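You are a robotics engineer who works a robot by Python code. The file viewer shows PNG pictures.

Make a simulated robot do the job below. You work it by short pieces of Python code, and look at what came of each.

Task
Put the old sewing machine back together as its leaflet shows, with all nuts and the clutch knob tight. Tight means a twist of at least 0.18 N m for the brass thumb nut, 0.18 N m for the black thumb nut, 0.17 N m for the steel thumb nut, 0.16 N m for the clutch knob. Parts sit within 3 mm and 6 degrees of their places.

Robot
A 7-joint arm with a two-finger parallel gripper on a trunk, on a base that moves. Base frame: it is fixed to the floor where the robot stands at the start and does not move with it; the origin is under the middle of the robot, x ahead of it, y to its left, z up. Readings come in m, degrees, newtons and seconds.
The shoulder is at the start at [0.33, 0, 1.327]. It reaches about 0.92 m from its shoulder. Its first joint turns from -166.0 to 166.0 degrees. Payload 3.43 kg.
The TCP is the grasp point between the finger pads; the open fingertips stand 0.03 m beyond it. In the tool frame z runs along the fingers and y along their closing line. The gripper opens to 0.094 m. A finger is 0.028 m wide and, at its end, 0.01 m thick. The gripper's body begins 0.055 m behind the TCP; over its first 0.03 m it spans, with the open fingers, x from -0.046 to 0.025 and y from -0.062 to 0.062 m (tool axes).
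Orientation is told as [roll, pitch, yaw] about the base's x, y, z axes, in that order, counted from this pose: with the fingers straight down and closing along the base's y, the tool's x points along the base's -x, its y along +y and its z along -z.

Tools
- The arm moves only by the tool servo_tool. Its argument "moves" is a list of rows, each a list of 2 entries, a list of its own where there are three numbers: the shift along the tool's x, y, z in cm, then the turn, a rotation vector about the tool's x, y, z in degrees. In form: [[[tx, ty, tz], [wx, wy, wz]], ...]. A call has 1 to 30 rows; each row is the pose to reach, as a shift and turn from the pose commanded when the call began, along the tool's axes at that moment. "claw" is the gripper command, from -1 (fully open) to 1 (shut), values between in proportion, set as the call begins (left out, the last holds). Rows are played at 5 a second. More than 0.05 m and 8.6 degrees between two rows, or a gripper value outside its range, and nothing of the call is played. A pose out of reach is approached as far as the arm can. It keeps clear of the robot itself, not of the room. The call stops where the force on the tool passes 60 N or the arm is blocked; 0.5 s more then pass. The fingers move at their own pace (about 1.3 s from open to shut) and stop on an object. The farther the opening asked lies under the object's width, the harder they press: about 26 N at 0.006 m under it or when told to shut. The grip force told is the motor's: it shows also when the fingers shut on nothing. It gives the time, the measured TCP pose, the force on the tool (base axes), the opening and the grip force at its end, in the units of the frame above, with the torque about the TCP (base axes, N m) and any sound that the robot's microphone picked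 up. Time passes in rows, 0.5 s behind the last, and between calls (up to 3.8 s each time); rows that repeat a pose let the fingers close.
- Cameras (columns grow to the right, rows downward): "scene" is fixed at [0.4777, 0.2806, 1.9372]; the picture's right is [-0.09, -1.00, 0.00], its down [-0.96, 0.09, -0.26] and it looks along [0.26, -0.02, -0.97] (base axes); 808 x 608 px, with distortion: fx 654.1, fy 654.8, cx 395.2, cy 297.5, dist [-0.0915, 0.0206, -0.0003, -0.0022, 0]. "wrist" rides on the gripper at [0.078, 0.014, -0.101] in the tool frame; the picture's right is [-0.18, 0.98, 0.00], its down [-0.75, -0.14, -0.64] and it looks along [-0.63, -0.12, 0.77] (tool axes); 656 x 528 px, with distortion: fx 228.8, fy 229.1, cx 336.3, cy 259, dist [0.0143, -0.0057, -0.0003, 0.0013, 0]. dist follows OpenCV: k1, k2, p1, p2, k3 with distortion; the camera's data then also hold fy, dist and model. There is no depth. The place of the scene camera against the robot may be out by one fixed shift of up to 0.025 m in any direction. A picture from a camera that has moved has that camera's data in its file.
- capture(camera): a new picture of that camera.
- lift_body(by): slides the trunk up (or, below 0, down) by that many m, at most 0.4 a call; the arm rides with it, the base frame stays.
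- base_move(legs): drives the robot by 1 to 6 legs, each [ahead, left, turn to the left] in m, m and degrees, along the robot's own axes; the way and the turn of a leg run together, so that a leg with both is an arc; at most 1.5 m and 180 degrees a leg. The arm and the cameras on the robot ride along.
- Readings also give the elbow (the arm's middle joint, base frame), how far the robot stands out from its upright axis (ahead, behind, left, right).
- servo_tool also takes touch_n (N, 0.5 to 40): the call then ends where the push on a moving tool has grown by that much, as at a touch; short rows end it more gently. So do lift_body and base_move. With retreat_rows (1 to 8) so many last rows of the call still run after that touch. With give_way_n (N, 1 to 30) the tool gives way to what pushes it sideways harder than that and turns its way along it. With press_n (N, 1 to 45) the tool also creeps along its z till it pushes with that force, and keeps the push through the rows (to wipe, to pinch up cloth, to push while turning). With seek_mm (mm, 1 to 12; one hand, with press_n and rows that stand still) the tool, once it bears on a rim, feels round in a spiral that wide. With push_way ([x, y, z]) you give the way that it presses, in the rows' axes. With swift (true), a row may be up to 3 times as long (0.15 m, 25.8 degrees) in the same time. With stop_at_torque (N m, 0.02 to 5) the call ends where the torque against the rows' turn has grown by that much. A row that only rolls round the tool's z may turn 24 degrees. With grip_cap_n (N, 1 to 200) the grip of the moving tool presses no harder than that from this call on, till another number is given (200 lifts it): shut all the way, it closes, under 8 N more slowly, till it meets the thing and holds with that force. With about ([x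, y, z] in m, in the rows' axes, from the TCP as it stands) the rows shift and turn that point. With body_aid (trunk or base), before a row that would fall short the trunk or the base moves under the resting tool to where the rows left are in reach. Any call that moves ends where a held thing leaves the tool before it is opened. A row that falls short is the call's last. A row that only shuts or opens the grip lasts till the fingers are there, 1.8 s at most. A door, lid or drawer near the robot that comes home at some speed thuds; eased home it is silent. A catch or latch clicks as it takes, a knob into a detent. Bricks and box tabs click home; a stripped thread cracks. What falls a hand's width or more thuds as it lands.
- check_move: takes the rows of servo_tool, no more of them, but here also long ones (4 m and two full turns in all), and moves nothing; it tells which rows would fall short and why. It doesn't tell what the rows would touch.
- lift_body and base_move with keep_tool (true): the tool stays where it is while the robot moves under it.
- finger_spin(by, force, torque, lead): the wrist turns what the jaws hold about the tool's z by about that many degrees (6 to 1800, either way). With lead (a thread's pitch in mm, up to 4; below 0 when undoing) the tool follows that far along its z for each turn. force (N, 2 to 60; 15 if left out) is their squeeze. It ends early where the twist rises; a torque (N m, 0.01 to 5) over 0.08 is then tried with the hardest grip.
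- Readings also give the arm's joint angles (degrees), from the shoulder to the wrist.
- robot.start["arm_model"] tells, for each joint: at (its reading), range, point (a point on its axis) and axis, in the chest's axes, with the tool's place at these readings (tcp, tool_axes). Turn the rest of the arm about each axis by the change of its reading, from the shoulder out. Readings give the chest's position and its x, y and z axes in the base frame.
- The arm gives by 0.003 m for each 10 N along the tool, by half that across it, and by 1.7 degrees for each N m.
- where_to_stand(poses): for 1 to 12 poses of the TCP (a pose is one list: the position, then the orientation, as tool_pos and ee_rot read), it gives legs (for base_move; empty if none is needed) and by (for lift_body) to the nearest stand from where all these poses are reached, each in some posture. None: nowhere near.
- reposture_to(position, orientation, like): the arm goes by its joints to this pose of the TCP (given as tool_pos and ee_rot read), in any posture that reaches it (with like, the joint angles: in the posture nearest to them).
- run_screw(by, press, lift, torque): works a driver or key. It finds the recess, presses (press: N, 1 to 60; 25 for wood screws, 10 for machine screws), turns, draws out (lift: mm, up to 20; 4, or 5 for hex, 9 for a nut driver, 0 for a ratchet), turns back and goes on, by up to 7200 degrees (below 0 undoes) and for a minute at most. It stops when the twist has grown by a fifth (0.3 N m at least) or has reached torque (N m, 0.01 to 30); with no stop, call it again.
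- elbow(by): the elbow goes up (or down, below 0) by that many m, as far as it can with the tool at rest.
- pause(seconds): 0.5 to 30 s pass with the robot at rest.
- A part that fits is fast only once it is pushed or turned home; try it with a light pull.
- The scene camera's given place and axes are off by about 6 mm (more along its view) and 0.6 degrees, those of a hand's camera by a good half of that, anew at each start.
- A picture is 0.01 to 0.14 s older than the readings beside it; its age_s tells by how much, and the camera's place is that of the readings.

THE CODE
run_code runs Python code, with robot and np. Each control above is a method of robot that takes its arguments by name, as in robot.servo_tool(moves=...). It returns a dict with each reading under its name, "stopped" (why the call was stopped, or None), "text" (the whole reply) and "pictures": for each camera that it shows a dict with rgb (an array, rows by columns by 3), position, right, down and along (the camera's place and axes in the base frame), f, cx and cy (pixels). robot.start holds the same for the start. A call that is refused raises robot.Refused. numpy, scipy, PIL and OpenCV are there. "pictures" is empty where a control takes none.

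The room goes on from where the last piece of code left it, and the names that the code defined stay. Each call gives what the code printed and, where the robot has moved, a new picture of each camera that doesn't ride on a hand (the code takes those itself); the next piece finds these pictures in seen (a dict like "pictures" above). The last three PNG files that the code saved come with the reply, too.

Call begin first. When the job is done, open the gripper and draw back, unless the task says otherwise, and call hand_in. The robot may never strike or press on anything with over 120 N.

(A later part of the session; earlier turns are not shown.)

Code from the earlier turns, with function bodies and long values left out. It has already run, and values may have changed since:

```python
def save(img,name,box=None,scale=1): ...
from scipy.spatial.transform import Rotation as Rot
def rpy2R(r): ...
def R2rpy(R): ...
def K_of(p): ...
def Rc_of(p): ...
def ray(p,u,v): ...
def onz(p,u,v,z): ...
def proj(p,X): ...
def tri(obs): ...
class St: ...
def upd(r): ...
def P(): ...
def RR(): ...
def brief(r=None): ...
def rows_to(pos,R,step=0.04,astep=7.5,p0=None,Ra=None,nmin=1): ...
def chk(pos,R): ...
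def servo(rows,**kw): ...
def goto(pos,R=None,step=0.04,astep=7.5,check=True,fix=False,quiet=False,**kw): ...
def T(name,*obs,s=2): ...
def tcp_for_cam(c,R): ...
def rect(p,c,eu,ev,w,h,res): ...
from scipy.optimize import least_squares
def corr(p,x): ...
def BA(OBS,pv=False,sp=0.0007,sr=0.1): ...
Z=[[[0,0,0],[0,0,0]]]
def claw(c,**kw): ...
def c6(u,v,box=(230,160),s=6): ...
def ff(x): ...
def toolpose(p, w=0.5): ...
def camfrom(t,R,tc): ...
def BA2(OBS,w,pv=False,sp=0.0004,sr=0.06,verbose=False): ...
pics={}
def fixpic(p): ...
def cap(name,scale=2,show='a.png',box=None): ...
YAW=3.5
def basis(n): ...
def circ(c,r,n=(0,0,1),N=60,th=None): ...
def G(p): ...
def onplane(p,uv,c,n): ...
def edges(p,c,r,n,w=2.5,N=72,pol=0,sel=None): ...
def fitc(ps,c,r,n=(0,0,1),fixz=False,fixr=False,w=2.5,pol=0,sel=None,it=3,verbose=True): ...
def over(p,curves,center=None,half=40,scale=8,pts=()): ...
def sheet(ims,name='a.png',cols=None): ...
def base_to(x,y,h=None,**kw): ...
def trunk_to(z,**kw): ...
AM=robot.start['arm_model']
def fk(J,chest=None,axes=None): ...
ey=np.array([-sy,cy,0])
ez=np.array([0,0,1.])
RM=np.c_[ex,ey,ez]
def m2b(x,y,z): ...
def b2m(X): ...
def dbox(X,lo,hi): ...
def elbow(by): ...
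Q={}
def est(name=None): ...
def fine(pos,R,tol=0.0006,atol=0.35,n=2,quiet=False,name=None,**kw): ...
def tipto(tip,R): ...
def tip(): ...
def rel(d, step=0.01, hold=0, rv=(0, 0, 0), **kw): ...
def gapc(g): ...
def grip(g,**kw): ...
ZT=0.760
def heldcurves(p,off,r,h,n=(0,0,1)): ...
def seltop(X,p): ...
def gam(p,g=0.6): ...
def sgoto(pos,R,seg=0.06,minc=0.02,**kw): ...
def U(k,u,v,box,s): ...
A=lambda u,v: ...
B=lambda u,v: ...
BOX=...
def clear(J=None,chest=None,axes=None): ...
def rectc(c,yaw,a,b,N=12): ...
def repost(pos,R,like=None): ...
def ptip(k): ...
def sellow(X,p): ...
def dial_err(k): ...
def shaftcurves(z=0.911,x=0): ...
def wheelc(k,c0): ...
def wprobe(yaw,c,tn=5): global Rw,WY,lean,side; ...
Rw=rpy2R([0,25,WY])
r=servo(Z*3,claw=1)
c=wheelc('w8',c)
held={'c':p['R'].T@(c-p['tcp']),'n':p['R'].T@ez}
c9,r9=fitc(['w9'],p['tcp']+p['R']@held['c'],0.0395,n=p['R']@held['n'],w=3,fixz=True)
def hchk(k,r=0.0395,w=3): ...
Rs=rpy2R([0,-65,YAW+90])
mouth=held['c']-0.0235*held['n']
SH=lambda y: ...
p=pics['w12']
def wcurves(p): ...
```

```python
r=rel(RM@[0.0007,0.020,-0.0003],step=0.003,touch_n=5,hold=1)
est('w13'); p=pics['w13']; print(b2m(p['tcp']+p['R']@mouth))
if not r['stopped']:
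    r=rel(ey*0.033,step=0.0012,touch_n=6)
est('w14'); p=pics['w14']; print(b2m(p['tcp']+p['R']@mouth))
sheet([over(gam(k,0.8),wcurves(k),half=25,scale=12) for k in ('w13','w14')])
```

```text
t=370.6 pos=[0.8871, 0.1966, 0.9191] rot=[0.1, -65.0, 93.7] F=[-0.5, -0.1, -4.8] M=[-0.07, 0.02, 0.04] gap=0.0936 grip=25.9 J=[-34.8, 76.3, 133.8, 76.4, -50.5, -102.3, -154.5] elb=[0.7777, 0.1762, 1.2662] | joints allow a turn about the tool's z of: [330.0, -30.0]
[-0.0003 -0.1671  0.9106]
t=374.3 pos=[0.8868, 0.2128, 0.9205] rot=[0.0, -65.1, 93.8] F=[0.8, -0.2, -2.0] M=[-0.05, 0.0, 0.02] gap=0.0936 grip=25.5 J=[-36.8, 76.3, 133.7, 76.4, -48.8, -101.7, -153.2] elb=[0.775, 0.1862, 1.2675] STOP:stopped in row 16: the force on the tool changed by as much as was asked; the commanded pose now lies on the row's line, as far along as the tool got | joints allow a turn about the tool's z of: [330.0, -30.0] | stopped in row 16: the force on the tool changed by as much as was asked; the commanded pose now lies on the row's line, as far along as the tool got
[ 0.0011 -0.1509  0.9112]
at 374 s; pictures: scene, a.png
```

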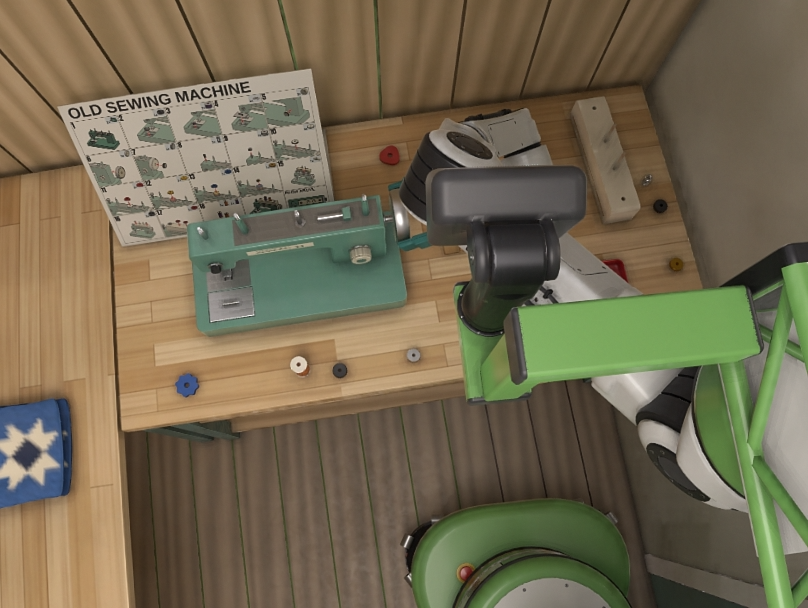

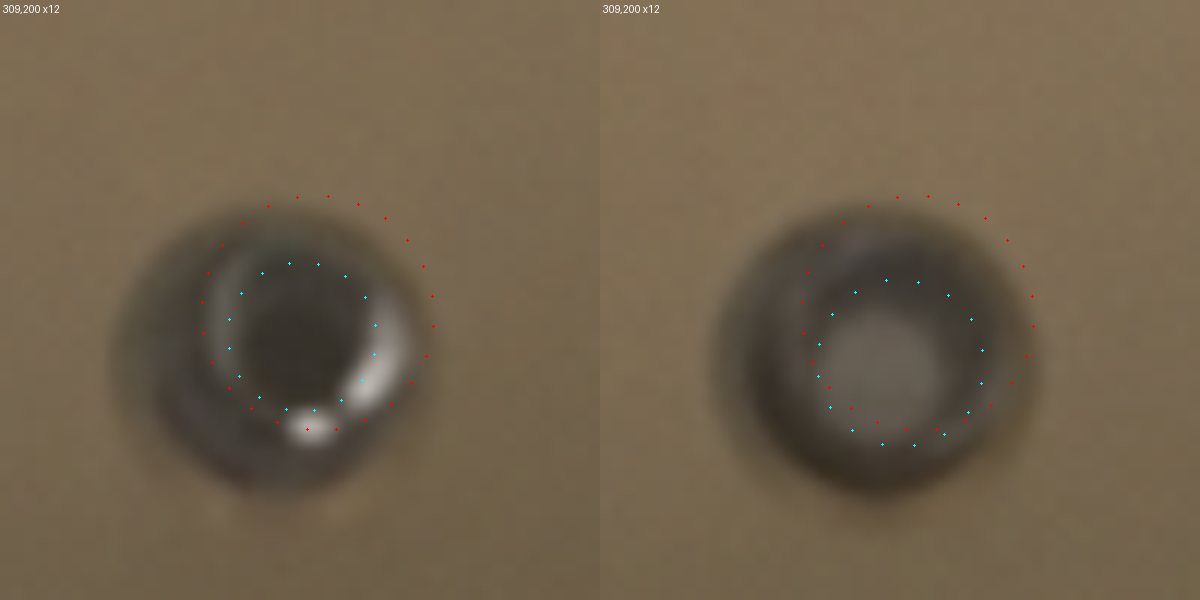

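```python
r=rel([0,0,0.0003],hold=3)
r=rel(ey*0.017,step=0.001,touch_n=9)
est('w15'); p=pics['w15']; print(b2m(p['tcp']+p['R']@mouth))
sheet([over(gam(k,0.8),wcurves(k),half=25,scale=12) for k in ('w15',)])
```

```text
t=375.1 pos=[0.8868, 0.2128, 0.9205] rot=[0.0, -65.1, 93.8] F=[-0.7, 0.2, -3.0] M=[-0.07, -0.02, 0.0] gap=0.0936 grip=26.1 J=[-36.8, 76.3, 133.7, 76.4, -48.8, -101.7, -153.2] elb=[0.775, 0.1862, 1.2675] | mean force: [0.28, 0.31, -3.47] | joints allow a turn about the tool's z of: [330.0, -30.0]
t=378.7 pos=[0.8848, 0.2259, 0.9202] rot=[0.0, -64.9, 93.6] F=[1.9, -7.8, -2.8] M=[-0.07, -0.03, -0.05] gap=0.0936 grip=24.8 J=[-40.2, 75.6, 131.4, 77.6, -44.9, -102.7, -150.9] elb=[0.7624, 0.2053, 1.2635] | joints allow a turn about the tool's z of: [330.0, -40.0]
[-0.0001 -0.1386  0.9113]
at 379 s; pictures: scene, a.png
```

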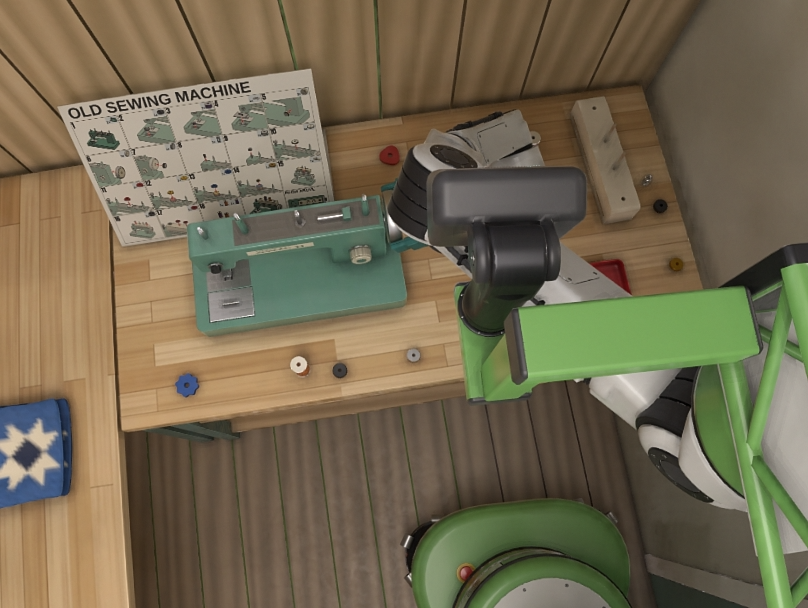

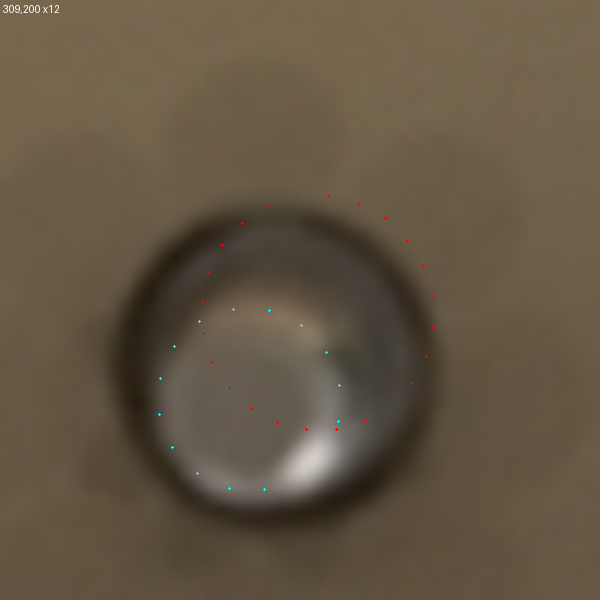

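```python
rel(-ey*0.0022,step=0.0008,hold=2)
r=servo(Z*3,claw=-1); brief(r)
r=rel([0,0,0.028],step=0.002,touch_n=12)
est('w16')
if not r['stopped']:
    r=rel(-ey*0.05,step=0.005,touch_n=5); est('w17')
    rel([0,0,-0.028]); est('w18')
    c,r_=fitc(['w16','w17','w18'],SH(-0.162),0.0395,n=ey,w=3); print(b2m(c))
    sheet([over(gam(k,0.8),[circ(c,r_,ey)],half=100,scale=3) for k in ('w16','w17','w18')])
```

```text
t=379.8 pos=[0.8848, 0.2259, 0.9202] rot=[0.0, -64.9, 93.6] F=[1.6, -6.3, -2.6] M=[-0.07, -0.04, -0.07] gap=0.0936 grip=26.1 J=[-40.2, 75.5, 131.3, 77.6, -44.9, -102.8, -150.9] elb=[0.7624, 0.2053, 1.2635] | mean force: [2.68, -6.17, -3.22] | joints allow a turn about the tool's z of: [330.0, -40.0]
t=381.4 pos=[0.8847, 0.2264, 0.9206] rot=[0.2, -65.2, 93.9] F=[-0.8, 0.3, -0.3] M=[0.03, -0.01, 0.04] gap=0.0943 grip=0.0 J=[-40.1, 75.5, 131.2, 77.3, -44.9, -103.0, -150.8] elb=[0.7616, 0.2059, 1.263] | mean force: [-0.54, -0.28, -2.06] | joints allow a turn about the tool's z of: [330.0, -40.0]
t=385.2 pos=[0.8841, 0.2289, 0.9485] rot=[0.2, -65.2, 93.9] F=[0.7, 0.3, 0.0] M=[0.02, -0.02, -0.01] gap=0.0943 grip=0.0 J=[-41.8, 78.6, 130.2, 82.1, -45.8, -105.1, -150.6] elb=[0.7593, 0.217, 1.2834] | joints allow a turn about the tool's z of: [330.0, -30.0]
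t=387.6 pos=[0.8857, 0.1789, 0.9475] rot=[0.2, -65.1, 93.9] F=[-0.7, -0.5, -0.4] M=[0.01, 0.03, 0.02] gap=0.0943 grip=0.1 J=[-37.1, 76.5, 127.9, 81.7, -47.6, -109.2, -153.0] elb=[0.7736, 0.1894, 1.2699] | joints allow a turn about the tool's z of: [330.0, -20.0]
t=388.7 pos=[0.8864, 0.1782, 0.9191] rot=[0.2, -65.2, 93.9] F=[0.0, 0.3, 0.3] M=[-0.04, 0.01, -0.02] gap=0.0943 grip=0.0 J=[-36.1, 73.2, 128.2, 77.2, -45.5, -107.4, -152.4] elb=[0.7704, 0.1776, 1.2503] | joints allow a turn about the tool's z of: [330.0, -20.0]
c [0.8852 0.2417 0.9106] dia 82.48 med res 0.2 [67, 69, 65]
[ 0.0011 -0.1571  0.9106]
at 389 s; pictures: scene, a.png
```

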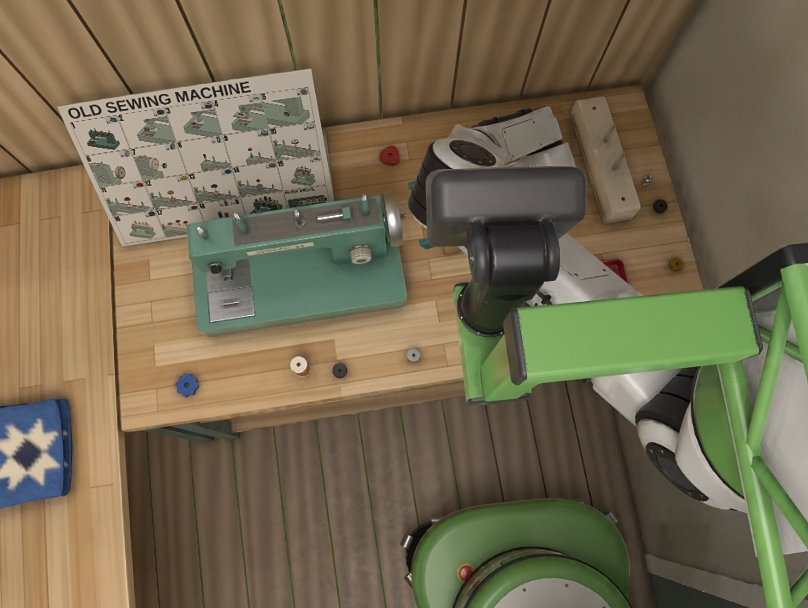

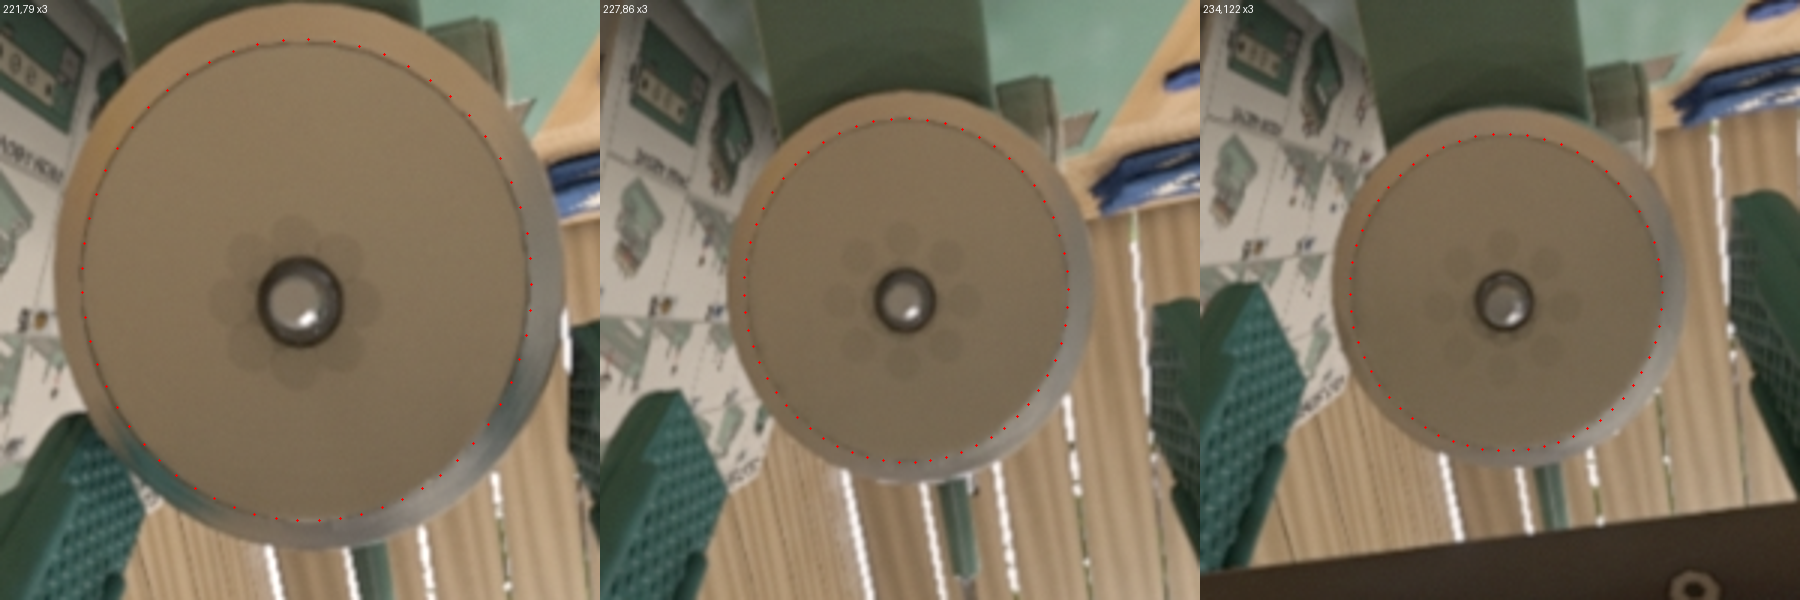

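```python
BOX['shaft']=([-.048,-.19,0.862],[.048,-.135,.96])
RNG=np.array(AM['range'])
def ik(pos,R,J0,chest,fix={}):
    J0=np.array(J0,float)
    def f(J):
        pt,ax,tcp,Rt=fk(J,chest,np.eye(3))
        return np.r_[(tcp-pos)*1000,Rot.from_matrix(Rt@R.T).as_rotvec(degrees=True)*5,[(J[k]-v) for k,v in fix.items()],(J-J0)*0.001]
    s=least_squares(f,J0); return s.x,np.linalg.norm(s.fun[:6])
Rk=rpy2R([0,-90,YAW+90])
for bx in (0.12,0.16,0.2,0.24):
    for j3 in (130,140):
        J,e=ik(SH(-0.195),Rk,[-12.9, 61.5, 138.1, 42.1, -47.5, -112.0, -149.0],[bx+0.33,-0.005,1.40],{2:j3}); print(bx,J.round(0),round(e,2))
sgoto([0.887,0.13,0.95],[0,-45,YAW+90],seg=0.02)
sgoto([0.86,0.11,1.02],[0,0,YAW+50],seg=0.05)
base_to(0.02,0.0)
sgoto([0.69,0.07,0.90],[0,0,YAW],seg=0.05); est('n0')
sgoto([0.675,0.07,0.85],[0,-15,YAW],seg=0.05); est('n1')
Q['knob']=onz(pics['n0'],*proj(pics['n0'],[0.688,0.069,0.774]),0.774)
sheet([over(k,[[Q['knob']]],half=45,scale=7) for k in ('n0','n1')])
```

```text
0.12 [ -23.   60.  130.   45.  -31. -113. -144.] 0.0
0.12 [ -18.   62.  140.   43.  -45. -109. -148.] 0.0
0.16 [ -30.   60.  130.   57.  -28. -119. -148.] 0.0
0.16 [ -24.   63.  140.   55.  -43. -114. -154.] 0.0
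0.2 [ -37.   58.  130.   67.  -23. -125. -150.] 0.0
0.2 [ -29.   63.  140.   64.  -40. -119. -158.] 0.0
0.24 [ -45.   56.  130.   76.  -15. -131. -150.] 0.0
0.24 [ -35.   62.  140.   72.  -37. -124. -162.] 0.0
t=390.7 pos=[0.887, 0.1298, 0.95] rot=[0.0, -45.1, 93.6] F=[-0.2, -0.9, 0.0] M=[0.04, 0.02, -0.03] gap=0.0943 grip=0.1 J=[-43.2, 77.6, 119.8, 90.2, -52.9, -100.4, -151.6] elb=[0.7553, 0.219, 1.2828] | joints allow a turn about the tool's z of: [330.0, -30.0]
{'mach': 0.139, 'leaf': 0.239, 'back': 0.178, 'right': 0.269, 'table': 0.23}
t=393.4 pos=[0.8614, 0.1103, 1.0205] rot=[0.3, 0.2, 53.5] F=[0.4, 0.0, -0.7] M=[0.02, 0.02, 0.0] gap=0.0943 grip=0.1 J=[-69.6, 82.7, 108.2, 105.5, -78.0, -75.0, -92.1] elb=[0.6334, 0.3285, 1.3213] | joints allow a turn about the tool's z of: [10.0, -100.0]
{'mach': 0.165, 'leaf': 0.242, 'back': 0.218, 'right': 0.293, 'table': 0.341}
t=394.9 pos=[0.7395, 0.113, 1.0215] rot=[0.2, 0.1, 53.7] F=[-0.3, -0.2, -0.5] M=[-0.02, 0.01, 0.03] gap=0.0943 grip=0.1 J=[-69.7, 82.7, 108.3, 105.6, -77.8, -74.9, -92.3] elb=[0.5108, 0.3317, 1.3211]
[0.0195, 0.001, 0.1] [0.3519, -0.0012, 1.3784] [0.811, 0.45, 0.402, 0.332]
t=398.2 pos=[0.6927, 0.0698, 0.9024] rot=[-0.2, 0.1, 3.5] F=[-0.3, 0.3, 0.0] M=[0.0, -0.01, -0.03] gap=0.0943 grip=0.1 J=[-64.9, 76.6, 123.8, 104.7, -66.1, -62.3, -53.3] elb=[0.5362, 0.3079, 1.2747] | joints allow a turn about the tool's z of: [70.0, -180.0]
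{'mach': 0.147, 'leaf': 0.311, 'back': 0.382, 'right': 0.303, 'table': 0.222}
t=399.8 pos=[0.6765, 0.0703, 0.8493] rot=[0.0, -14.7, 3.4] F=[-0.3, 0.8, -0.6] M=[0.01, -0.02, 0.01] gap=0.0943 grip=0.0 J=[-71.3, 69.6, 129.3, 109.7, -39.0, -56.9, -65.3] elb=[0.4904, 0.3109, 1.2276] | joints allow a turn about the tool's z of: [270.0, -180.0]
{'mach': 0.167, 'leaf': 0.36, 'back': 0.445, 'right': 0.303, 'table': 0.165}
at 400 s; pictures: scene, a.png
```

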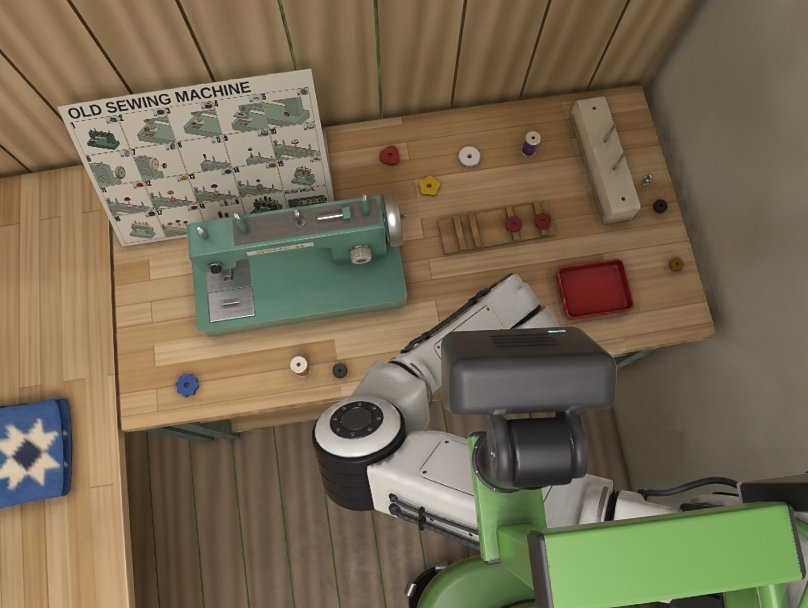

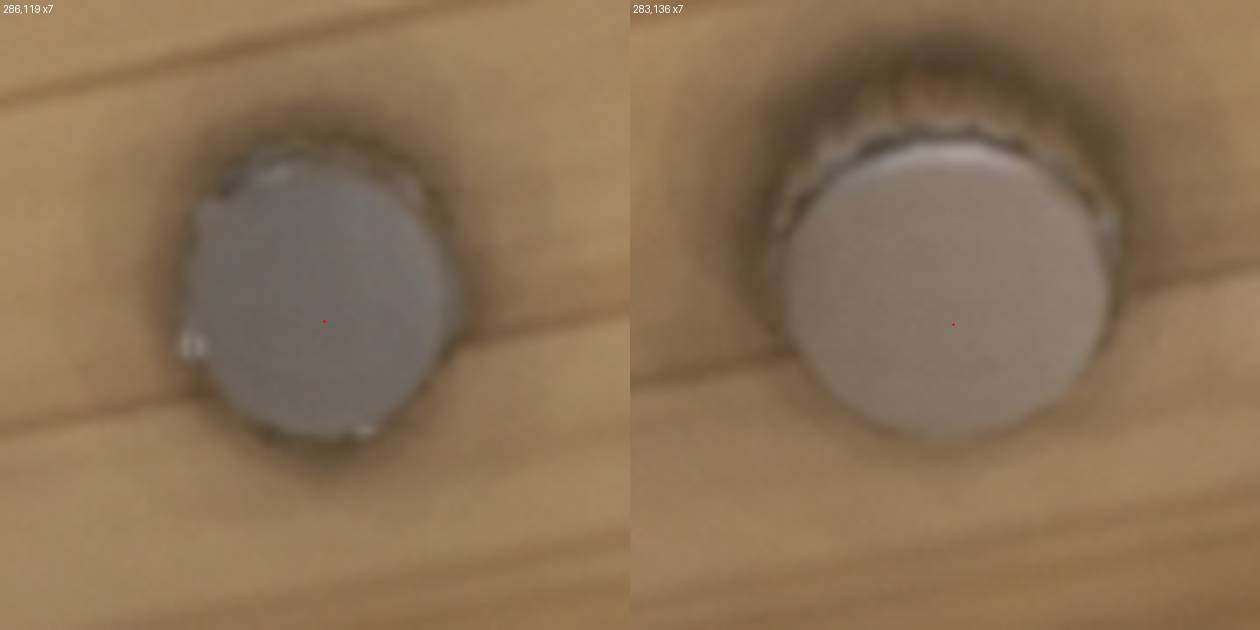

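```python
RV=rpy2R([0,0,YAW])
ck,rk=fitc(['n0','n1','o2'],[0.686,0.0685,0.774],0.0165,w=4)
grip(0.052)
goto(tipto([ck[0],ck[1],0.80],RV),RV)
goto([ck[0],ck[1],0.83],[0,0,YAW-90]); est('n2')
goto([ck[0],ck[1],0.83],[0,0,YAW-180]); est('n3')
goto([ck[0],ck[1],0.83],[0,0,YAW-90],quiet=True)
fine([ck[0],ck[1],0.82],RV,name='n4',n=1)
vs=['n0','n1','n2','n3','n4']
ck,rk=fitc(vs,ck,rk,w=3)
sheet([over(k,[circ(ck,rk),circ([*ck[:2],ZT],0.018)],half=45,scale=6) for k in vs])
```

```text
c [0.6846 0.0689 0.7752] dia 34.01 med res 0.23 [53, 66, 72]
t=400.9 pos=[0.6772, 0.0697, 0.8508] rot=[-0.1, -14.7, 3.4] F=[0.1, 0.6, -0.2] M=[-0.03, 0.05, 0.0] gap=0.0515 grip=0.1 J=[-71.3, 69.7, 129.2, 109.8, -39.2, -56.9, -65.2] elb=[0.4874, 0.3129, 1.228] | mean force: [0.14, -0.11, 0.08] | joints allow a turn about the tool's z of: [270.0, -180.0]
t=401.8 pos=[0.6831, 0.0703, 0.8287] rot=[0.6, 0.1, 3.3] F=[-0.6, -0.4, 0.4] M=[0.05, 0.01, 0.01] gap=0.0515 grip=0.0 J=[-62.7, 69.9, 128.7, 96.0, -60.8, -57.2, -52.6] elb=[0.5346, 0.2908, 1.2297] | joints allow a turn about the tool's z of: [240.0, -180.0]
t=404.6 pos=[0.6848, 0.0677, 0.8304] rot=[0.1, 0.0, -86.6] F=[0.8, -0.3, 0.0] M=[-0.03, -0.01, 0.01] gap=0.0515 grip=0.1 J=[-59.7, 72.9, 131.5, 95.8, -63.3, -53.0, 34.8] elb=[0.5496, 0.2842, 1.247] | joints allow a turn about the tool's z of: [150.0, -270.0]
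t=407.4 pos=[0.6851, 0.0699, 0.8299] rot=[0.1, 0.0, -176.3] F=[-1.0, 0.4, -0.2] M=[0.03, 0.0, 0.02] gap=0.0515 grip=0.1 J=[-59.6, 73.1, 131.8, 95.4, -64.0, -52.5, 125.2] elb=[0.5533, 0.283, 1.2486] | joints allow a turn about the tool's z of: [60.0, -360.0]
fine: err mm [-0.94 -0.32 -0.29] deg [ 0.06 -0.01 -0.15] J [-88.9, 38.2, 107.7, 97.8, -36.1, -85.5, -23.2] F [0.4, -0.6, -0.3] {'mach': 0.113, 'leaf': 0.317, 'back': 0.414, 'right': 0.304, 'table': 0.139}
c [0.6847 0.0694 0.7742] dia 34.37 med res 0.36 [45, 68, 60, 71, 50]
at 413 s; pictures: scene, a.png
```

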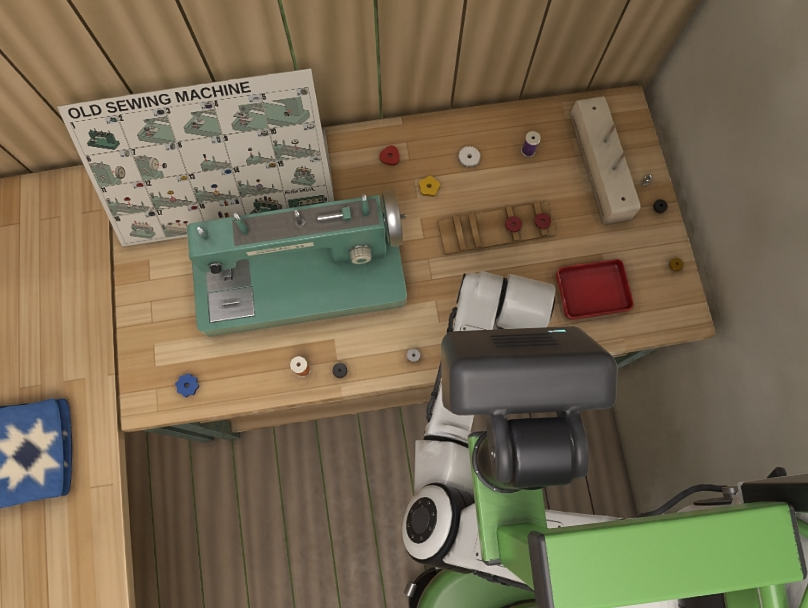

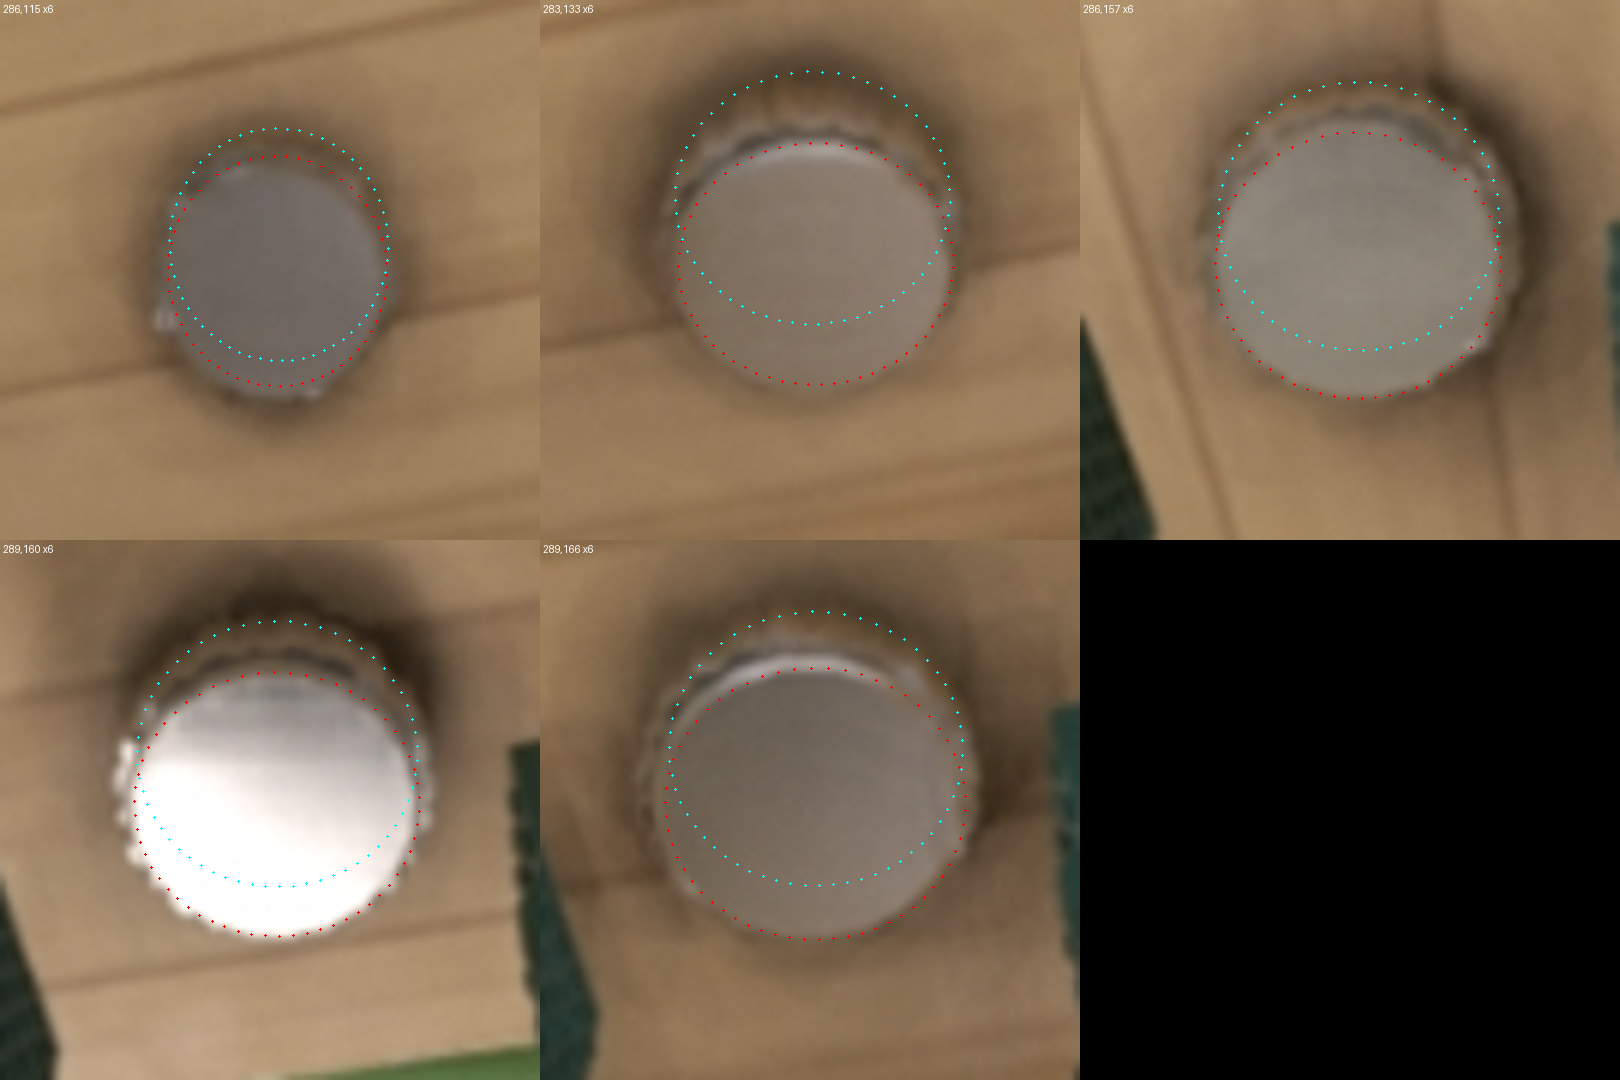

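```python
elbow(0.12)
def vpick(c,r,ztip,R,pol=0,w=3,sel=None,tol=0.0004,name='v',close=True,fixr=False,**kw):
    # c: centre of the top face circle; servo so that the tool axis passes through it
    c=np.array(c,float)
    def meas():
        est(name); cc,rr=fitc([name],c,r,fixz=True,fixr=fixr,w=w,pol=pol,sel=sel,verbose=False); tp=ptip(name); e=np.array([cc[0],cc[1],ztip])-tp
        print(' obj',cc.round(4),'dia',round(rr*2000,1),'err',(e*1000).round(2)); return cc,e
    cc,e=meas()
    for i in range(4):
        if np.linalg.norm(e[:2])<tol and abs(e[2])<0.0008: break
        if e[2]<-0.006: e=e+[0,0,0.002]
        dd=RR().T@e; n=int(np.ceil(np.linalg.norm(e)/0.005))
        rr=servo([[list(dd*100*k/n),[0,0,0]] for k in range(1,n+1)]+[[list(dd*100),[0,0,0]]],touch_n=3)
        if rr['stopped']: brief(rr); raise RuntimeError('touch')
        cc,e=meas()
    if close:
        rr=servo(Z,claw=1,**kw); brief(rr); cc,e=meas(); p=pics[name]
        h={'c':p['R'].T@(cc-p['tcp']),'n':p['R'].T@ez,'r':r}; print(h); return h
fine([ck[0],ck[1],0.815],RV,n=1)
held=vpick([0.6847,0.0694,0.7745],0.0172,ZT+0.004,RV)
sheet([over('v',[circ(ptip('v')*[1,1,0]+[0,0,0.7745],0.0172)],half=50,scale=8)])
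```

```text
t=414.9 pos=[0.684, 0.0685, 0.82] rot=[0.1, 0.1, 3.4] F=[0.1, -0.3, 0.1] M=[-0.02, -0.02, -0.03] gap=0.0515 grip=0.0 J=[-66.7, 65.0, 125.2, 95.0, -57.6, -61.2, -48.2] elb=[0.5074, 0.2876, 1.1991]
{'mach': 0.106, 'leaf': 0.311, 'back': 0.394, 'right': 0.303, 'table': 0.14}
fine: err mm [ 1.26  0.4  -0.68] deg [ 0.11  0.02 -0.17] J [-66.6, 64.4, 125.2, 93.8, -57.6, -60.8, -47.4] F [0.0, -0.2, -0.8] {'mach': 0.102, 'leaf': 0.309, 'back': 0.392, 'right': 0.303, 'table': 0.135}
 obj [0.6838 0.0688 0.7745] dia 35.1 err [ -2.16  -1.05 -20.32]
 obj [0.6848 0.0688 0.7745] dia 35.5 err [ 0.52  0.57 -1.93]
 obj [0.6834 0.0693 0.7745] dia 35.2 err [-0.11 -0.4  -0.29]
 obj [0.6851 0.0685 0.7745] dia 35.9 err [ 1.02  0.51 -1.49]
 obj [0.6848 0.0691 0.7745] dia 35.5 err [-1.17  0.05  1.77]
t=419.9 pos=[0.6856, 0.0688, 0.7916] rot=[0.1, 0.0, 3.8] F=[0.8, -0.5, 0.3] M=[0.02, -0.01, 0.0] gap=0.0383 grip=25.6 J=[-66.2, 61.9, 125.7, 90.3, -56.5, -59.2, -46.5] elb=[0.5088, 0.2769, 1.1837] | mean force: [-0.03, 0.2, 0.13] | joints allow a turn about the tool's z of: [230.0, -180.0]
 obj [0.6842 0.0691 0.7745] dia 35.6 err [-1.16  0.09  1.72]
{'c': array([0.0012, 0.0002, 0.0178]), 'n': array([ 0.0003,  0.0011, -1.    ]), 'r': 0.0172}
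at 420 s; pictures: scene, a.png
```

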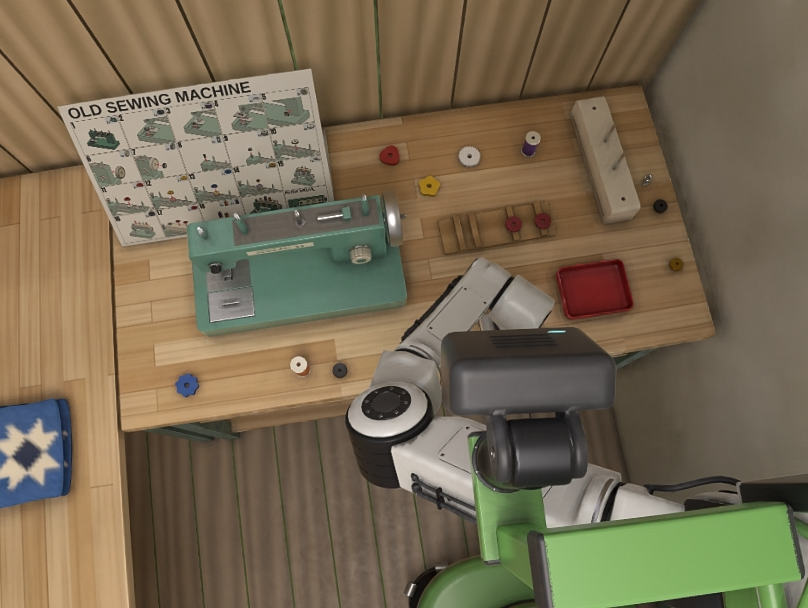

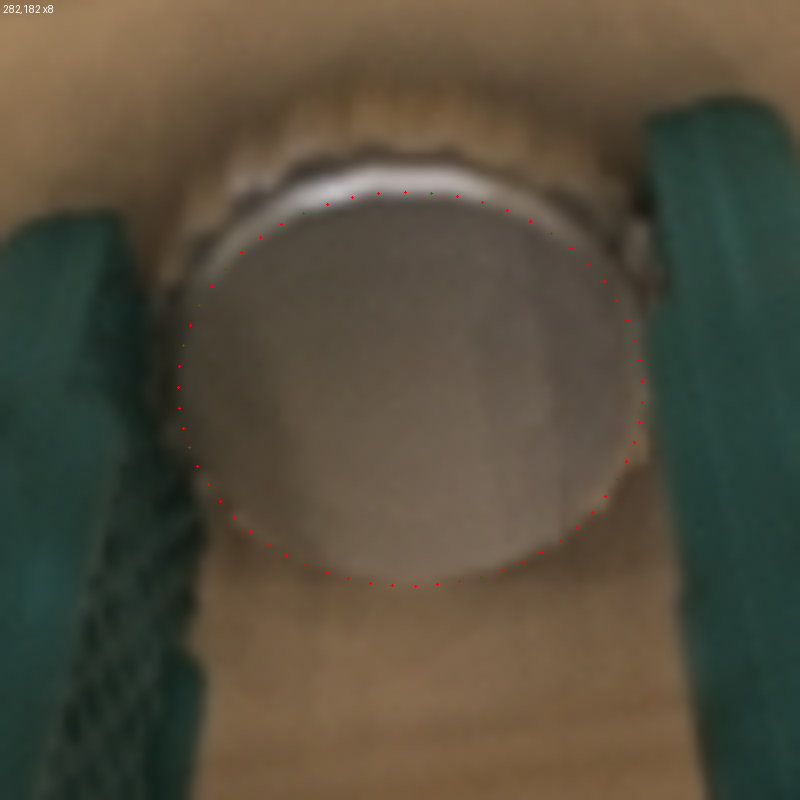

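```python
held={'c':np.array([0.0004,0,0.0178]),'n':np.array([0,0,-1.]),'r':0.0172}; mouth=held['c']+[0,0,0.0145]
rel([0,0,0.04],step=0.008)
sgoto([0.72,0.09,1.0],[0,0,YAW+40],seg=0.08)
base_to(0.105,-0.015)
sgoto([0.885,0.11,0.98],[0,-25,YAW+90],seg=0.05); elbow(0.1)
sgoto([0.887,0.13,0.95],[0,-45,YAW+90],seg=0.02); elbow(0.05)
sgoto([0.888,0.14,0.925],[0,-70,YAW+90],seg=0.015); elbow(0.03)
sgoto(SH(-0.215)-Rk@mouth,Rk,seg=0.01)
fine(SH(-0.205)-Rk@mouth,Rk,n=1,touch_n=4,name='n5')
p=pics['n5']; print(b2m(p['tcp']+p['R']@mouth),p['R']@held['n'])
cw_,_=fitc(['n5'],SH(-0.162),0.0397,n=ey,w=3,fixz=True,sel=lambda X,p:X[:,2]<0.915); print(b2m(cw_))
sheet([over(gam(p,0.8),[circ(cw_,0.0397,ey),circ(SH(-0.173),0.004,ey,N=16),circ(SH(-0.162),0.0075,ey,N=16)],half=80,scale=7)])
```

```text
t=421.3 pos=[0.6857, 0.0682, 0.8337] rot=[0.0, 0.0, 3.9] F=[-0.2, 0.4, -0.6] M=[0.0, 0.01, -0.05] gap=0.0383 grip=25.8 J=[-67.1, 66.0, 124.4, 96.8, -58.2, -62.4, -49.0] elb=[0.5098, 0.2904, 1.2119] | joints allow a turn about the tool's z of: [240.0, -180.0]
t=423.9 pos=[0.719, 0.0898, 0.9993] rot=[0.4, 0.2, 43.4] F=[1.1, -0.1, -1.3] M=[0.0, -0.05, -0.03] gap=0.0383 grip=26.0 J=[-71.9, 74.2, 105.6, 109.4, -69.9, -81.5, -84.6] elb=[0.4977, 0.3261, 1.2712] | joints allow a turn about the tool's z of: [90.0, -110.0]
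{'mach': 0.186, 'leaf': 0.313, 'back': 0.359, 'right': 0.303, 'table': 0.32}
t=425.4 pos=[0.8022, 0.0779, 1.0001] rot=[0.3, 0.3, 43.2] F=[0.1, 0.4, -0.7] M=[0.0, -0.02, 0.02] gap=0.0383 grip=26.0 J=[-71.9, 74.2, 105.6, 109.4, -69.8, -81.4, -84.5] elb=[0.5778, 0.3136, 1.2703]
[0.1072, -0.012, 0.2] [0.4344, -0.0113, 1.38] [0.791, 0.45, 0.403, 0.324]
t=428.5 pos=[0.8841, 0.1076, 0.9799] rot=[-0.3, -24.9, 93.4] F=[0.8, 0.2, -1.9] M=[0.01, -0.01, 0.0] gap=0.0383 grip=25.5 J=[-54.8, 70.7, 100.6, 92.4, -52.0, -98.2, -134.4] elb=[0.6658, 0.2527, 1.2518] | joints allow a turn about the tool's z of: [190.0, -50.0]
{'mach': 0.158, 'leaf': 0.259, 'back': 0.194, 'right': 0.287, 'table': 0.288}
t=429.8 pos=[0.8844, 0.1072, 0.9798] rot=[-0.3, -24.9, 93.4] F=[0.4, 0.0, -0.9] M=[-0.02, 0.02, 0.01] gap=0.0383 grip=26.0 J=[-46.0, 88.9, 120.9, 90.7, -71.7, -78.6, -144.8] elb=[0.7159, 0.2334, 1.3526]
{'mach': 0.158, 'leaf': 0.278, 'back': 0.188, 'right': 0.286, 'table': 0.287}
t=431.4 pos=[0.8857, 0.131, 0.9512] rot=[-0.2, -45.0, 94.0] F=[-0.4, 0.5, -0.4] M=[-0.01, 0.02, 0.03] gap=0.0383 grip=26.0 J=[-37.2, 83.1, 125.4, 82.1, -61.1, -92.0, -150.0] elb=[0.7422, 0.1858, 1.3125] | joints allow a turn about the tool's z of: [320.0, -40.0]
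{'mach': 0.138, 'leaf': 0.272, 'back': 0.181, 'right': 0.27, 'table': 0.23}
t=432.5 pos=[0.8876, 0.1304, 0.9486] rot=[-0.2, -44.9, 94.0] F=[-0.1, -0.5, -0.3] M=[-0.02, -0.01, 0.01] gap=0.0383 grip=25.6 J=[-27.5, 91.7, 141.7, 80.7, -76.1, -78.2, -155.1] elb=[0.7723, 0.1377, 1.3617]
{'mach': 0.139, 'leaf': 0.283, 'back': 0.178, 'right': 0.271, 'table': 0.23}
t=434.4 pos=[0.8872, 0.1404, 0.9241] rot=[0.0, -69.9, 93.7] F=[-0.8, -0.6, -1.1] M=[-0.02, -0.02, -0.04] gap=0.0383 grip=25.9 J=[-20.7, 76.5, 138.4, 63.9, -60.2, -101.6, -153.7] elb=[0.7731, 0.0882, 1.268] | joints allow a turn about the tool's z of: [320.0, -20.0]
{'mach': 0.141, 'leaf': 0.288, 'back': 0.176, 'right': 0.233, 'table': 0.156}
t=435.0 pos=[0.8875, 0.1401, 0.9242] rot=[-0.3, -69.9, 93.8] F=[-0.3, -0.9, -0.8] M=[-0.01, 0.01, 0.01] gap=0.0383 grip=26.2 J=[-17.8, 78.6, 143.8, 63.6, -66.2, -98.1, -155.4] elb=[0.7848, 0.0767, 1.2765] | out of reach, approached as far as the arm can: row 1
{'mach': 0.14, 'leaf': 0.298, 'back': 0.176, 'right': 0.234, 'table': 0.157}
t=436.6 pos=[0.8893, 0.1516, 0.9115] rot=[-6.1, -89.7, 99.8] F=[-1.0, 0.3, -0.4] M=[-0.04, -0.02, -0.03] gap=0.0383 grip=26.0 J=[-12.6, 65.4, 140.8, 43.7, -51.1, -111.0, -147.8] elb=[0.7594, 0.0375, 1.1965] | joints allow a turn about the tool's z of: [320.0, -20.0]
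{'mach': 0.137, 'leaf': 0.298, 'back': 0.179, 'right': 0.233, 'table': 0.092}
fine: err mm [-0.89  0.14  0.79] deg [ 0.13 -0.05  0.08] J [-13.6, 65.5, 141.3, 44.1, -50.5, -110.8, -147.9] F [0.3, 0.8, -0.7] {'mach': 0.128, 'leaf': 0.29, 'back': 0.18, 'right': 0.242, 'table': 0.091}
[-0.0007 -0.2048  0.9119] [ 0.0625 -0.998  -0.0022]
c [0.8857 0.2369 0.912 ] dia 80.46 med res 0.06 [30]
[ 0.0013 -0.162   0.912 ]
at 437 s; pictures: scene, a.png
```

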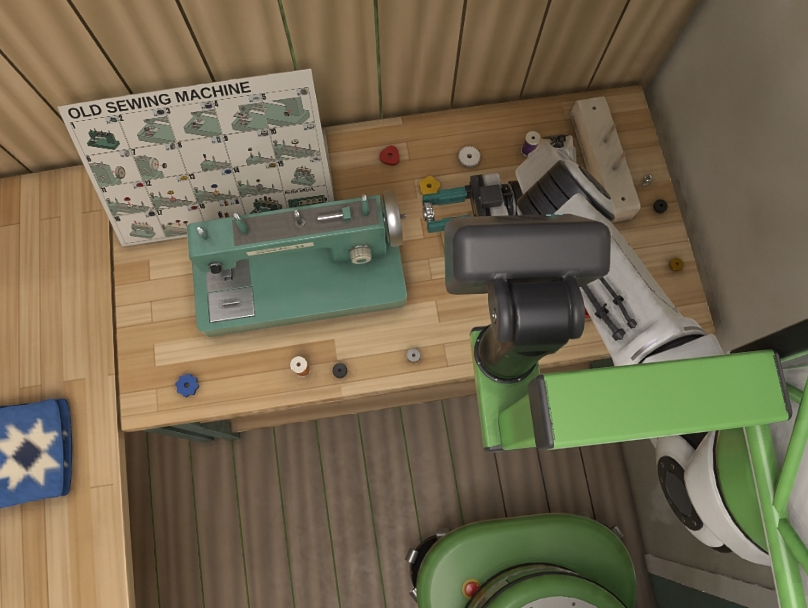

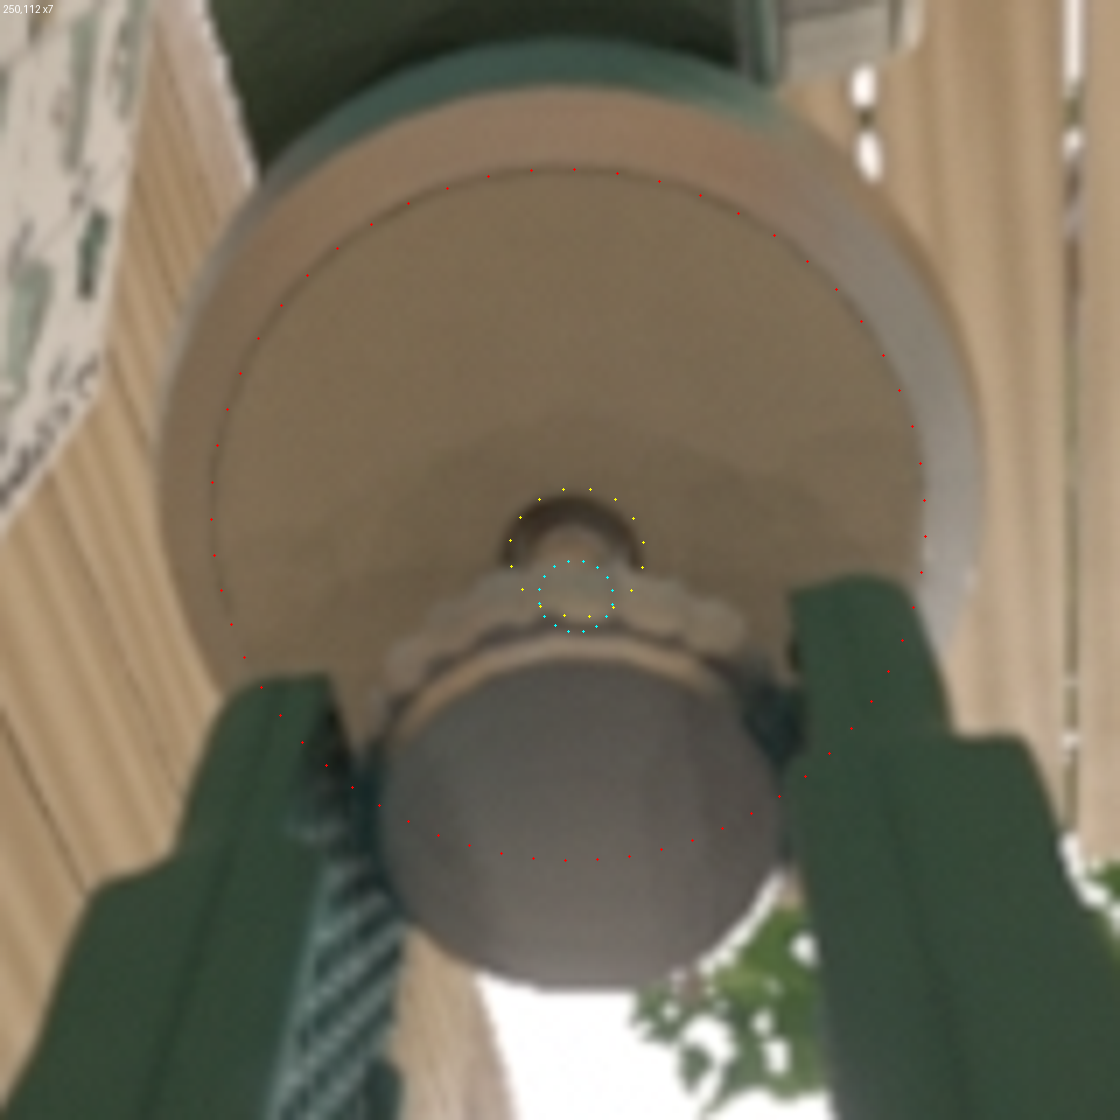

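```python
def knob_err(k):
    est(k); p=pics[k]
    c,_=fitc([k],m2b(0.001,-0.162,0.9115),0.0400,n=ey,w=3,fixz=True,fixr=True,sel=lambda X,p:X[:,2]<0.905,verbose=False)
    m=b2m(p['tcp']+p['R']@mouth); e=b2m(c)-m; print(b2m(c),'mouth',m,'err',(e*1000).round(2)); return e
print(b2m(fitc(['n5'],m2b(0.001,-0.162,0.9115),0.0400,n=ey,w=3,fixz=True,fixr=True,sel=lambda X,p:X[:,2]<0.905,verbose=False)[0]))
rel(RM@[0.0017,0.025,0.0],step=0.005,hold=1,touch_n=3)
e=knob_err('n6')
sheet([over(gam('n6',0.8),[circ(m2b(*(b2m(pics['n6']['tcp']+pics['n6']['R']@mouth)+e)),0.04,ey)],half=85,scale=6)])
```

```text
[ 0.0011 -0.162   0.9118]
t=439.1 pos=[0.8874, 0.1874, 0.9122] rot=[-146.3, -89.7, -120.1] F=[0.2, 0.4, -1.1] M=[-0.02, -0.04, 0.03] gap=0.0383 grip=26.3 J=[-18.2, 64.6, 137.4, 44.7, -43.0, -110.9, -145.8] elb=[0.7505, 0.0631, 1.1964] | joints allow a turn about the tool's z of: [320.0, -30.0]
[ 0.0004 -0.162   0.9114] mouth [ 0.0014 -0.1787  0.9118] err [-1.03 16.71 -0.48]
at 439 s; pictures: scene, a.png
```

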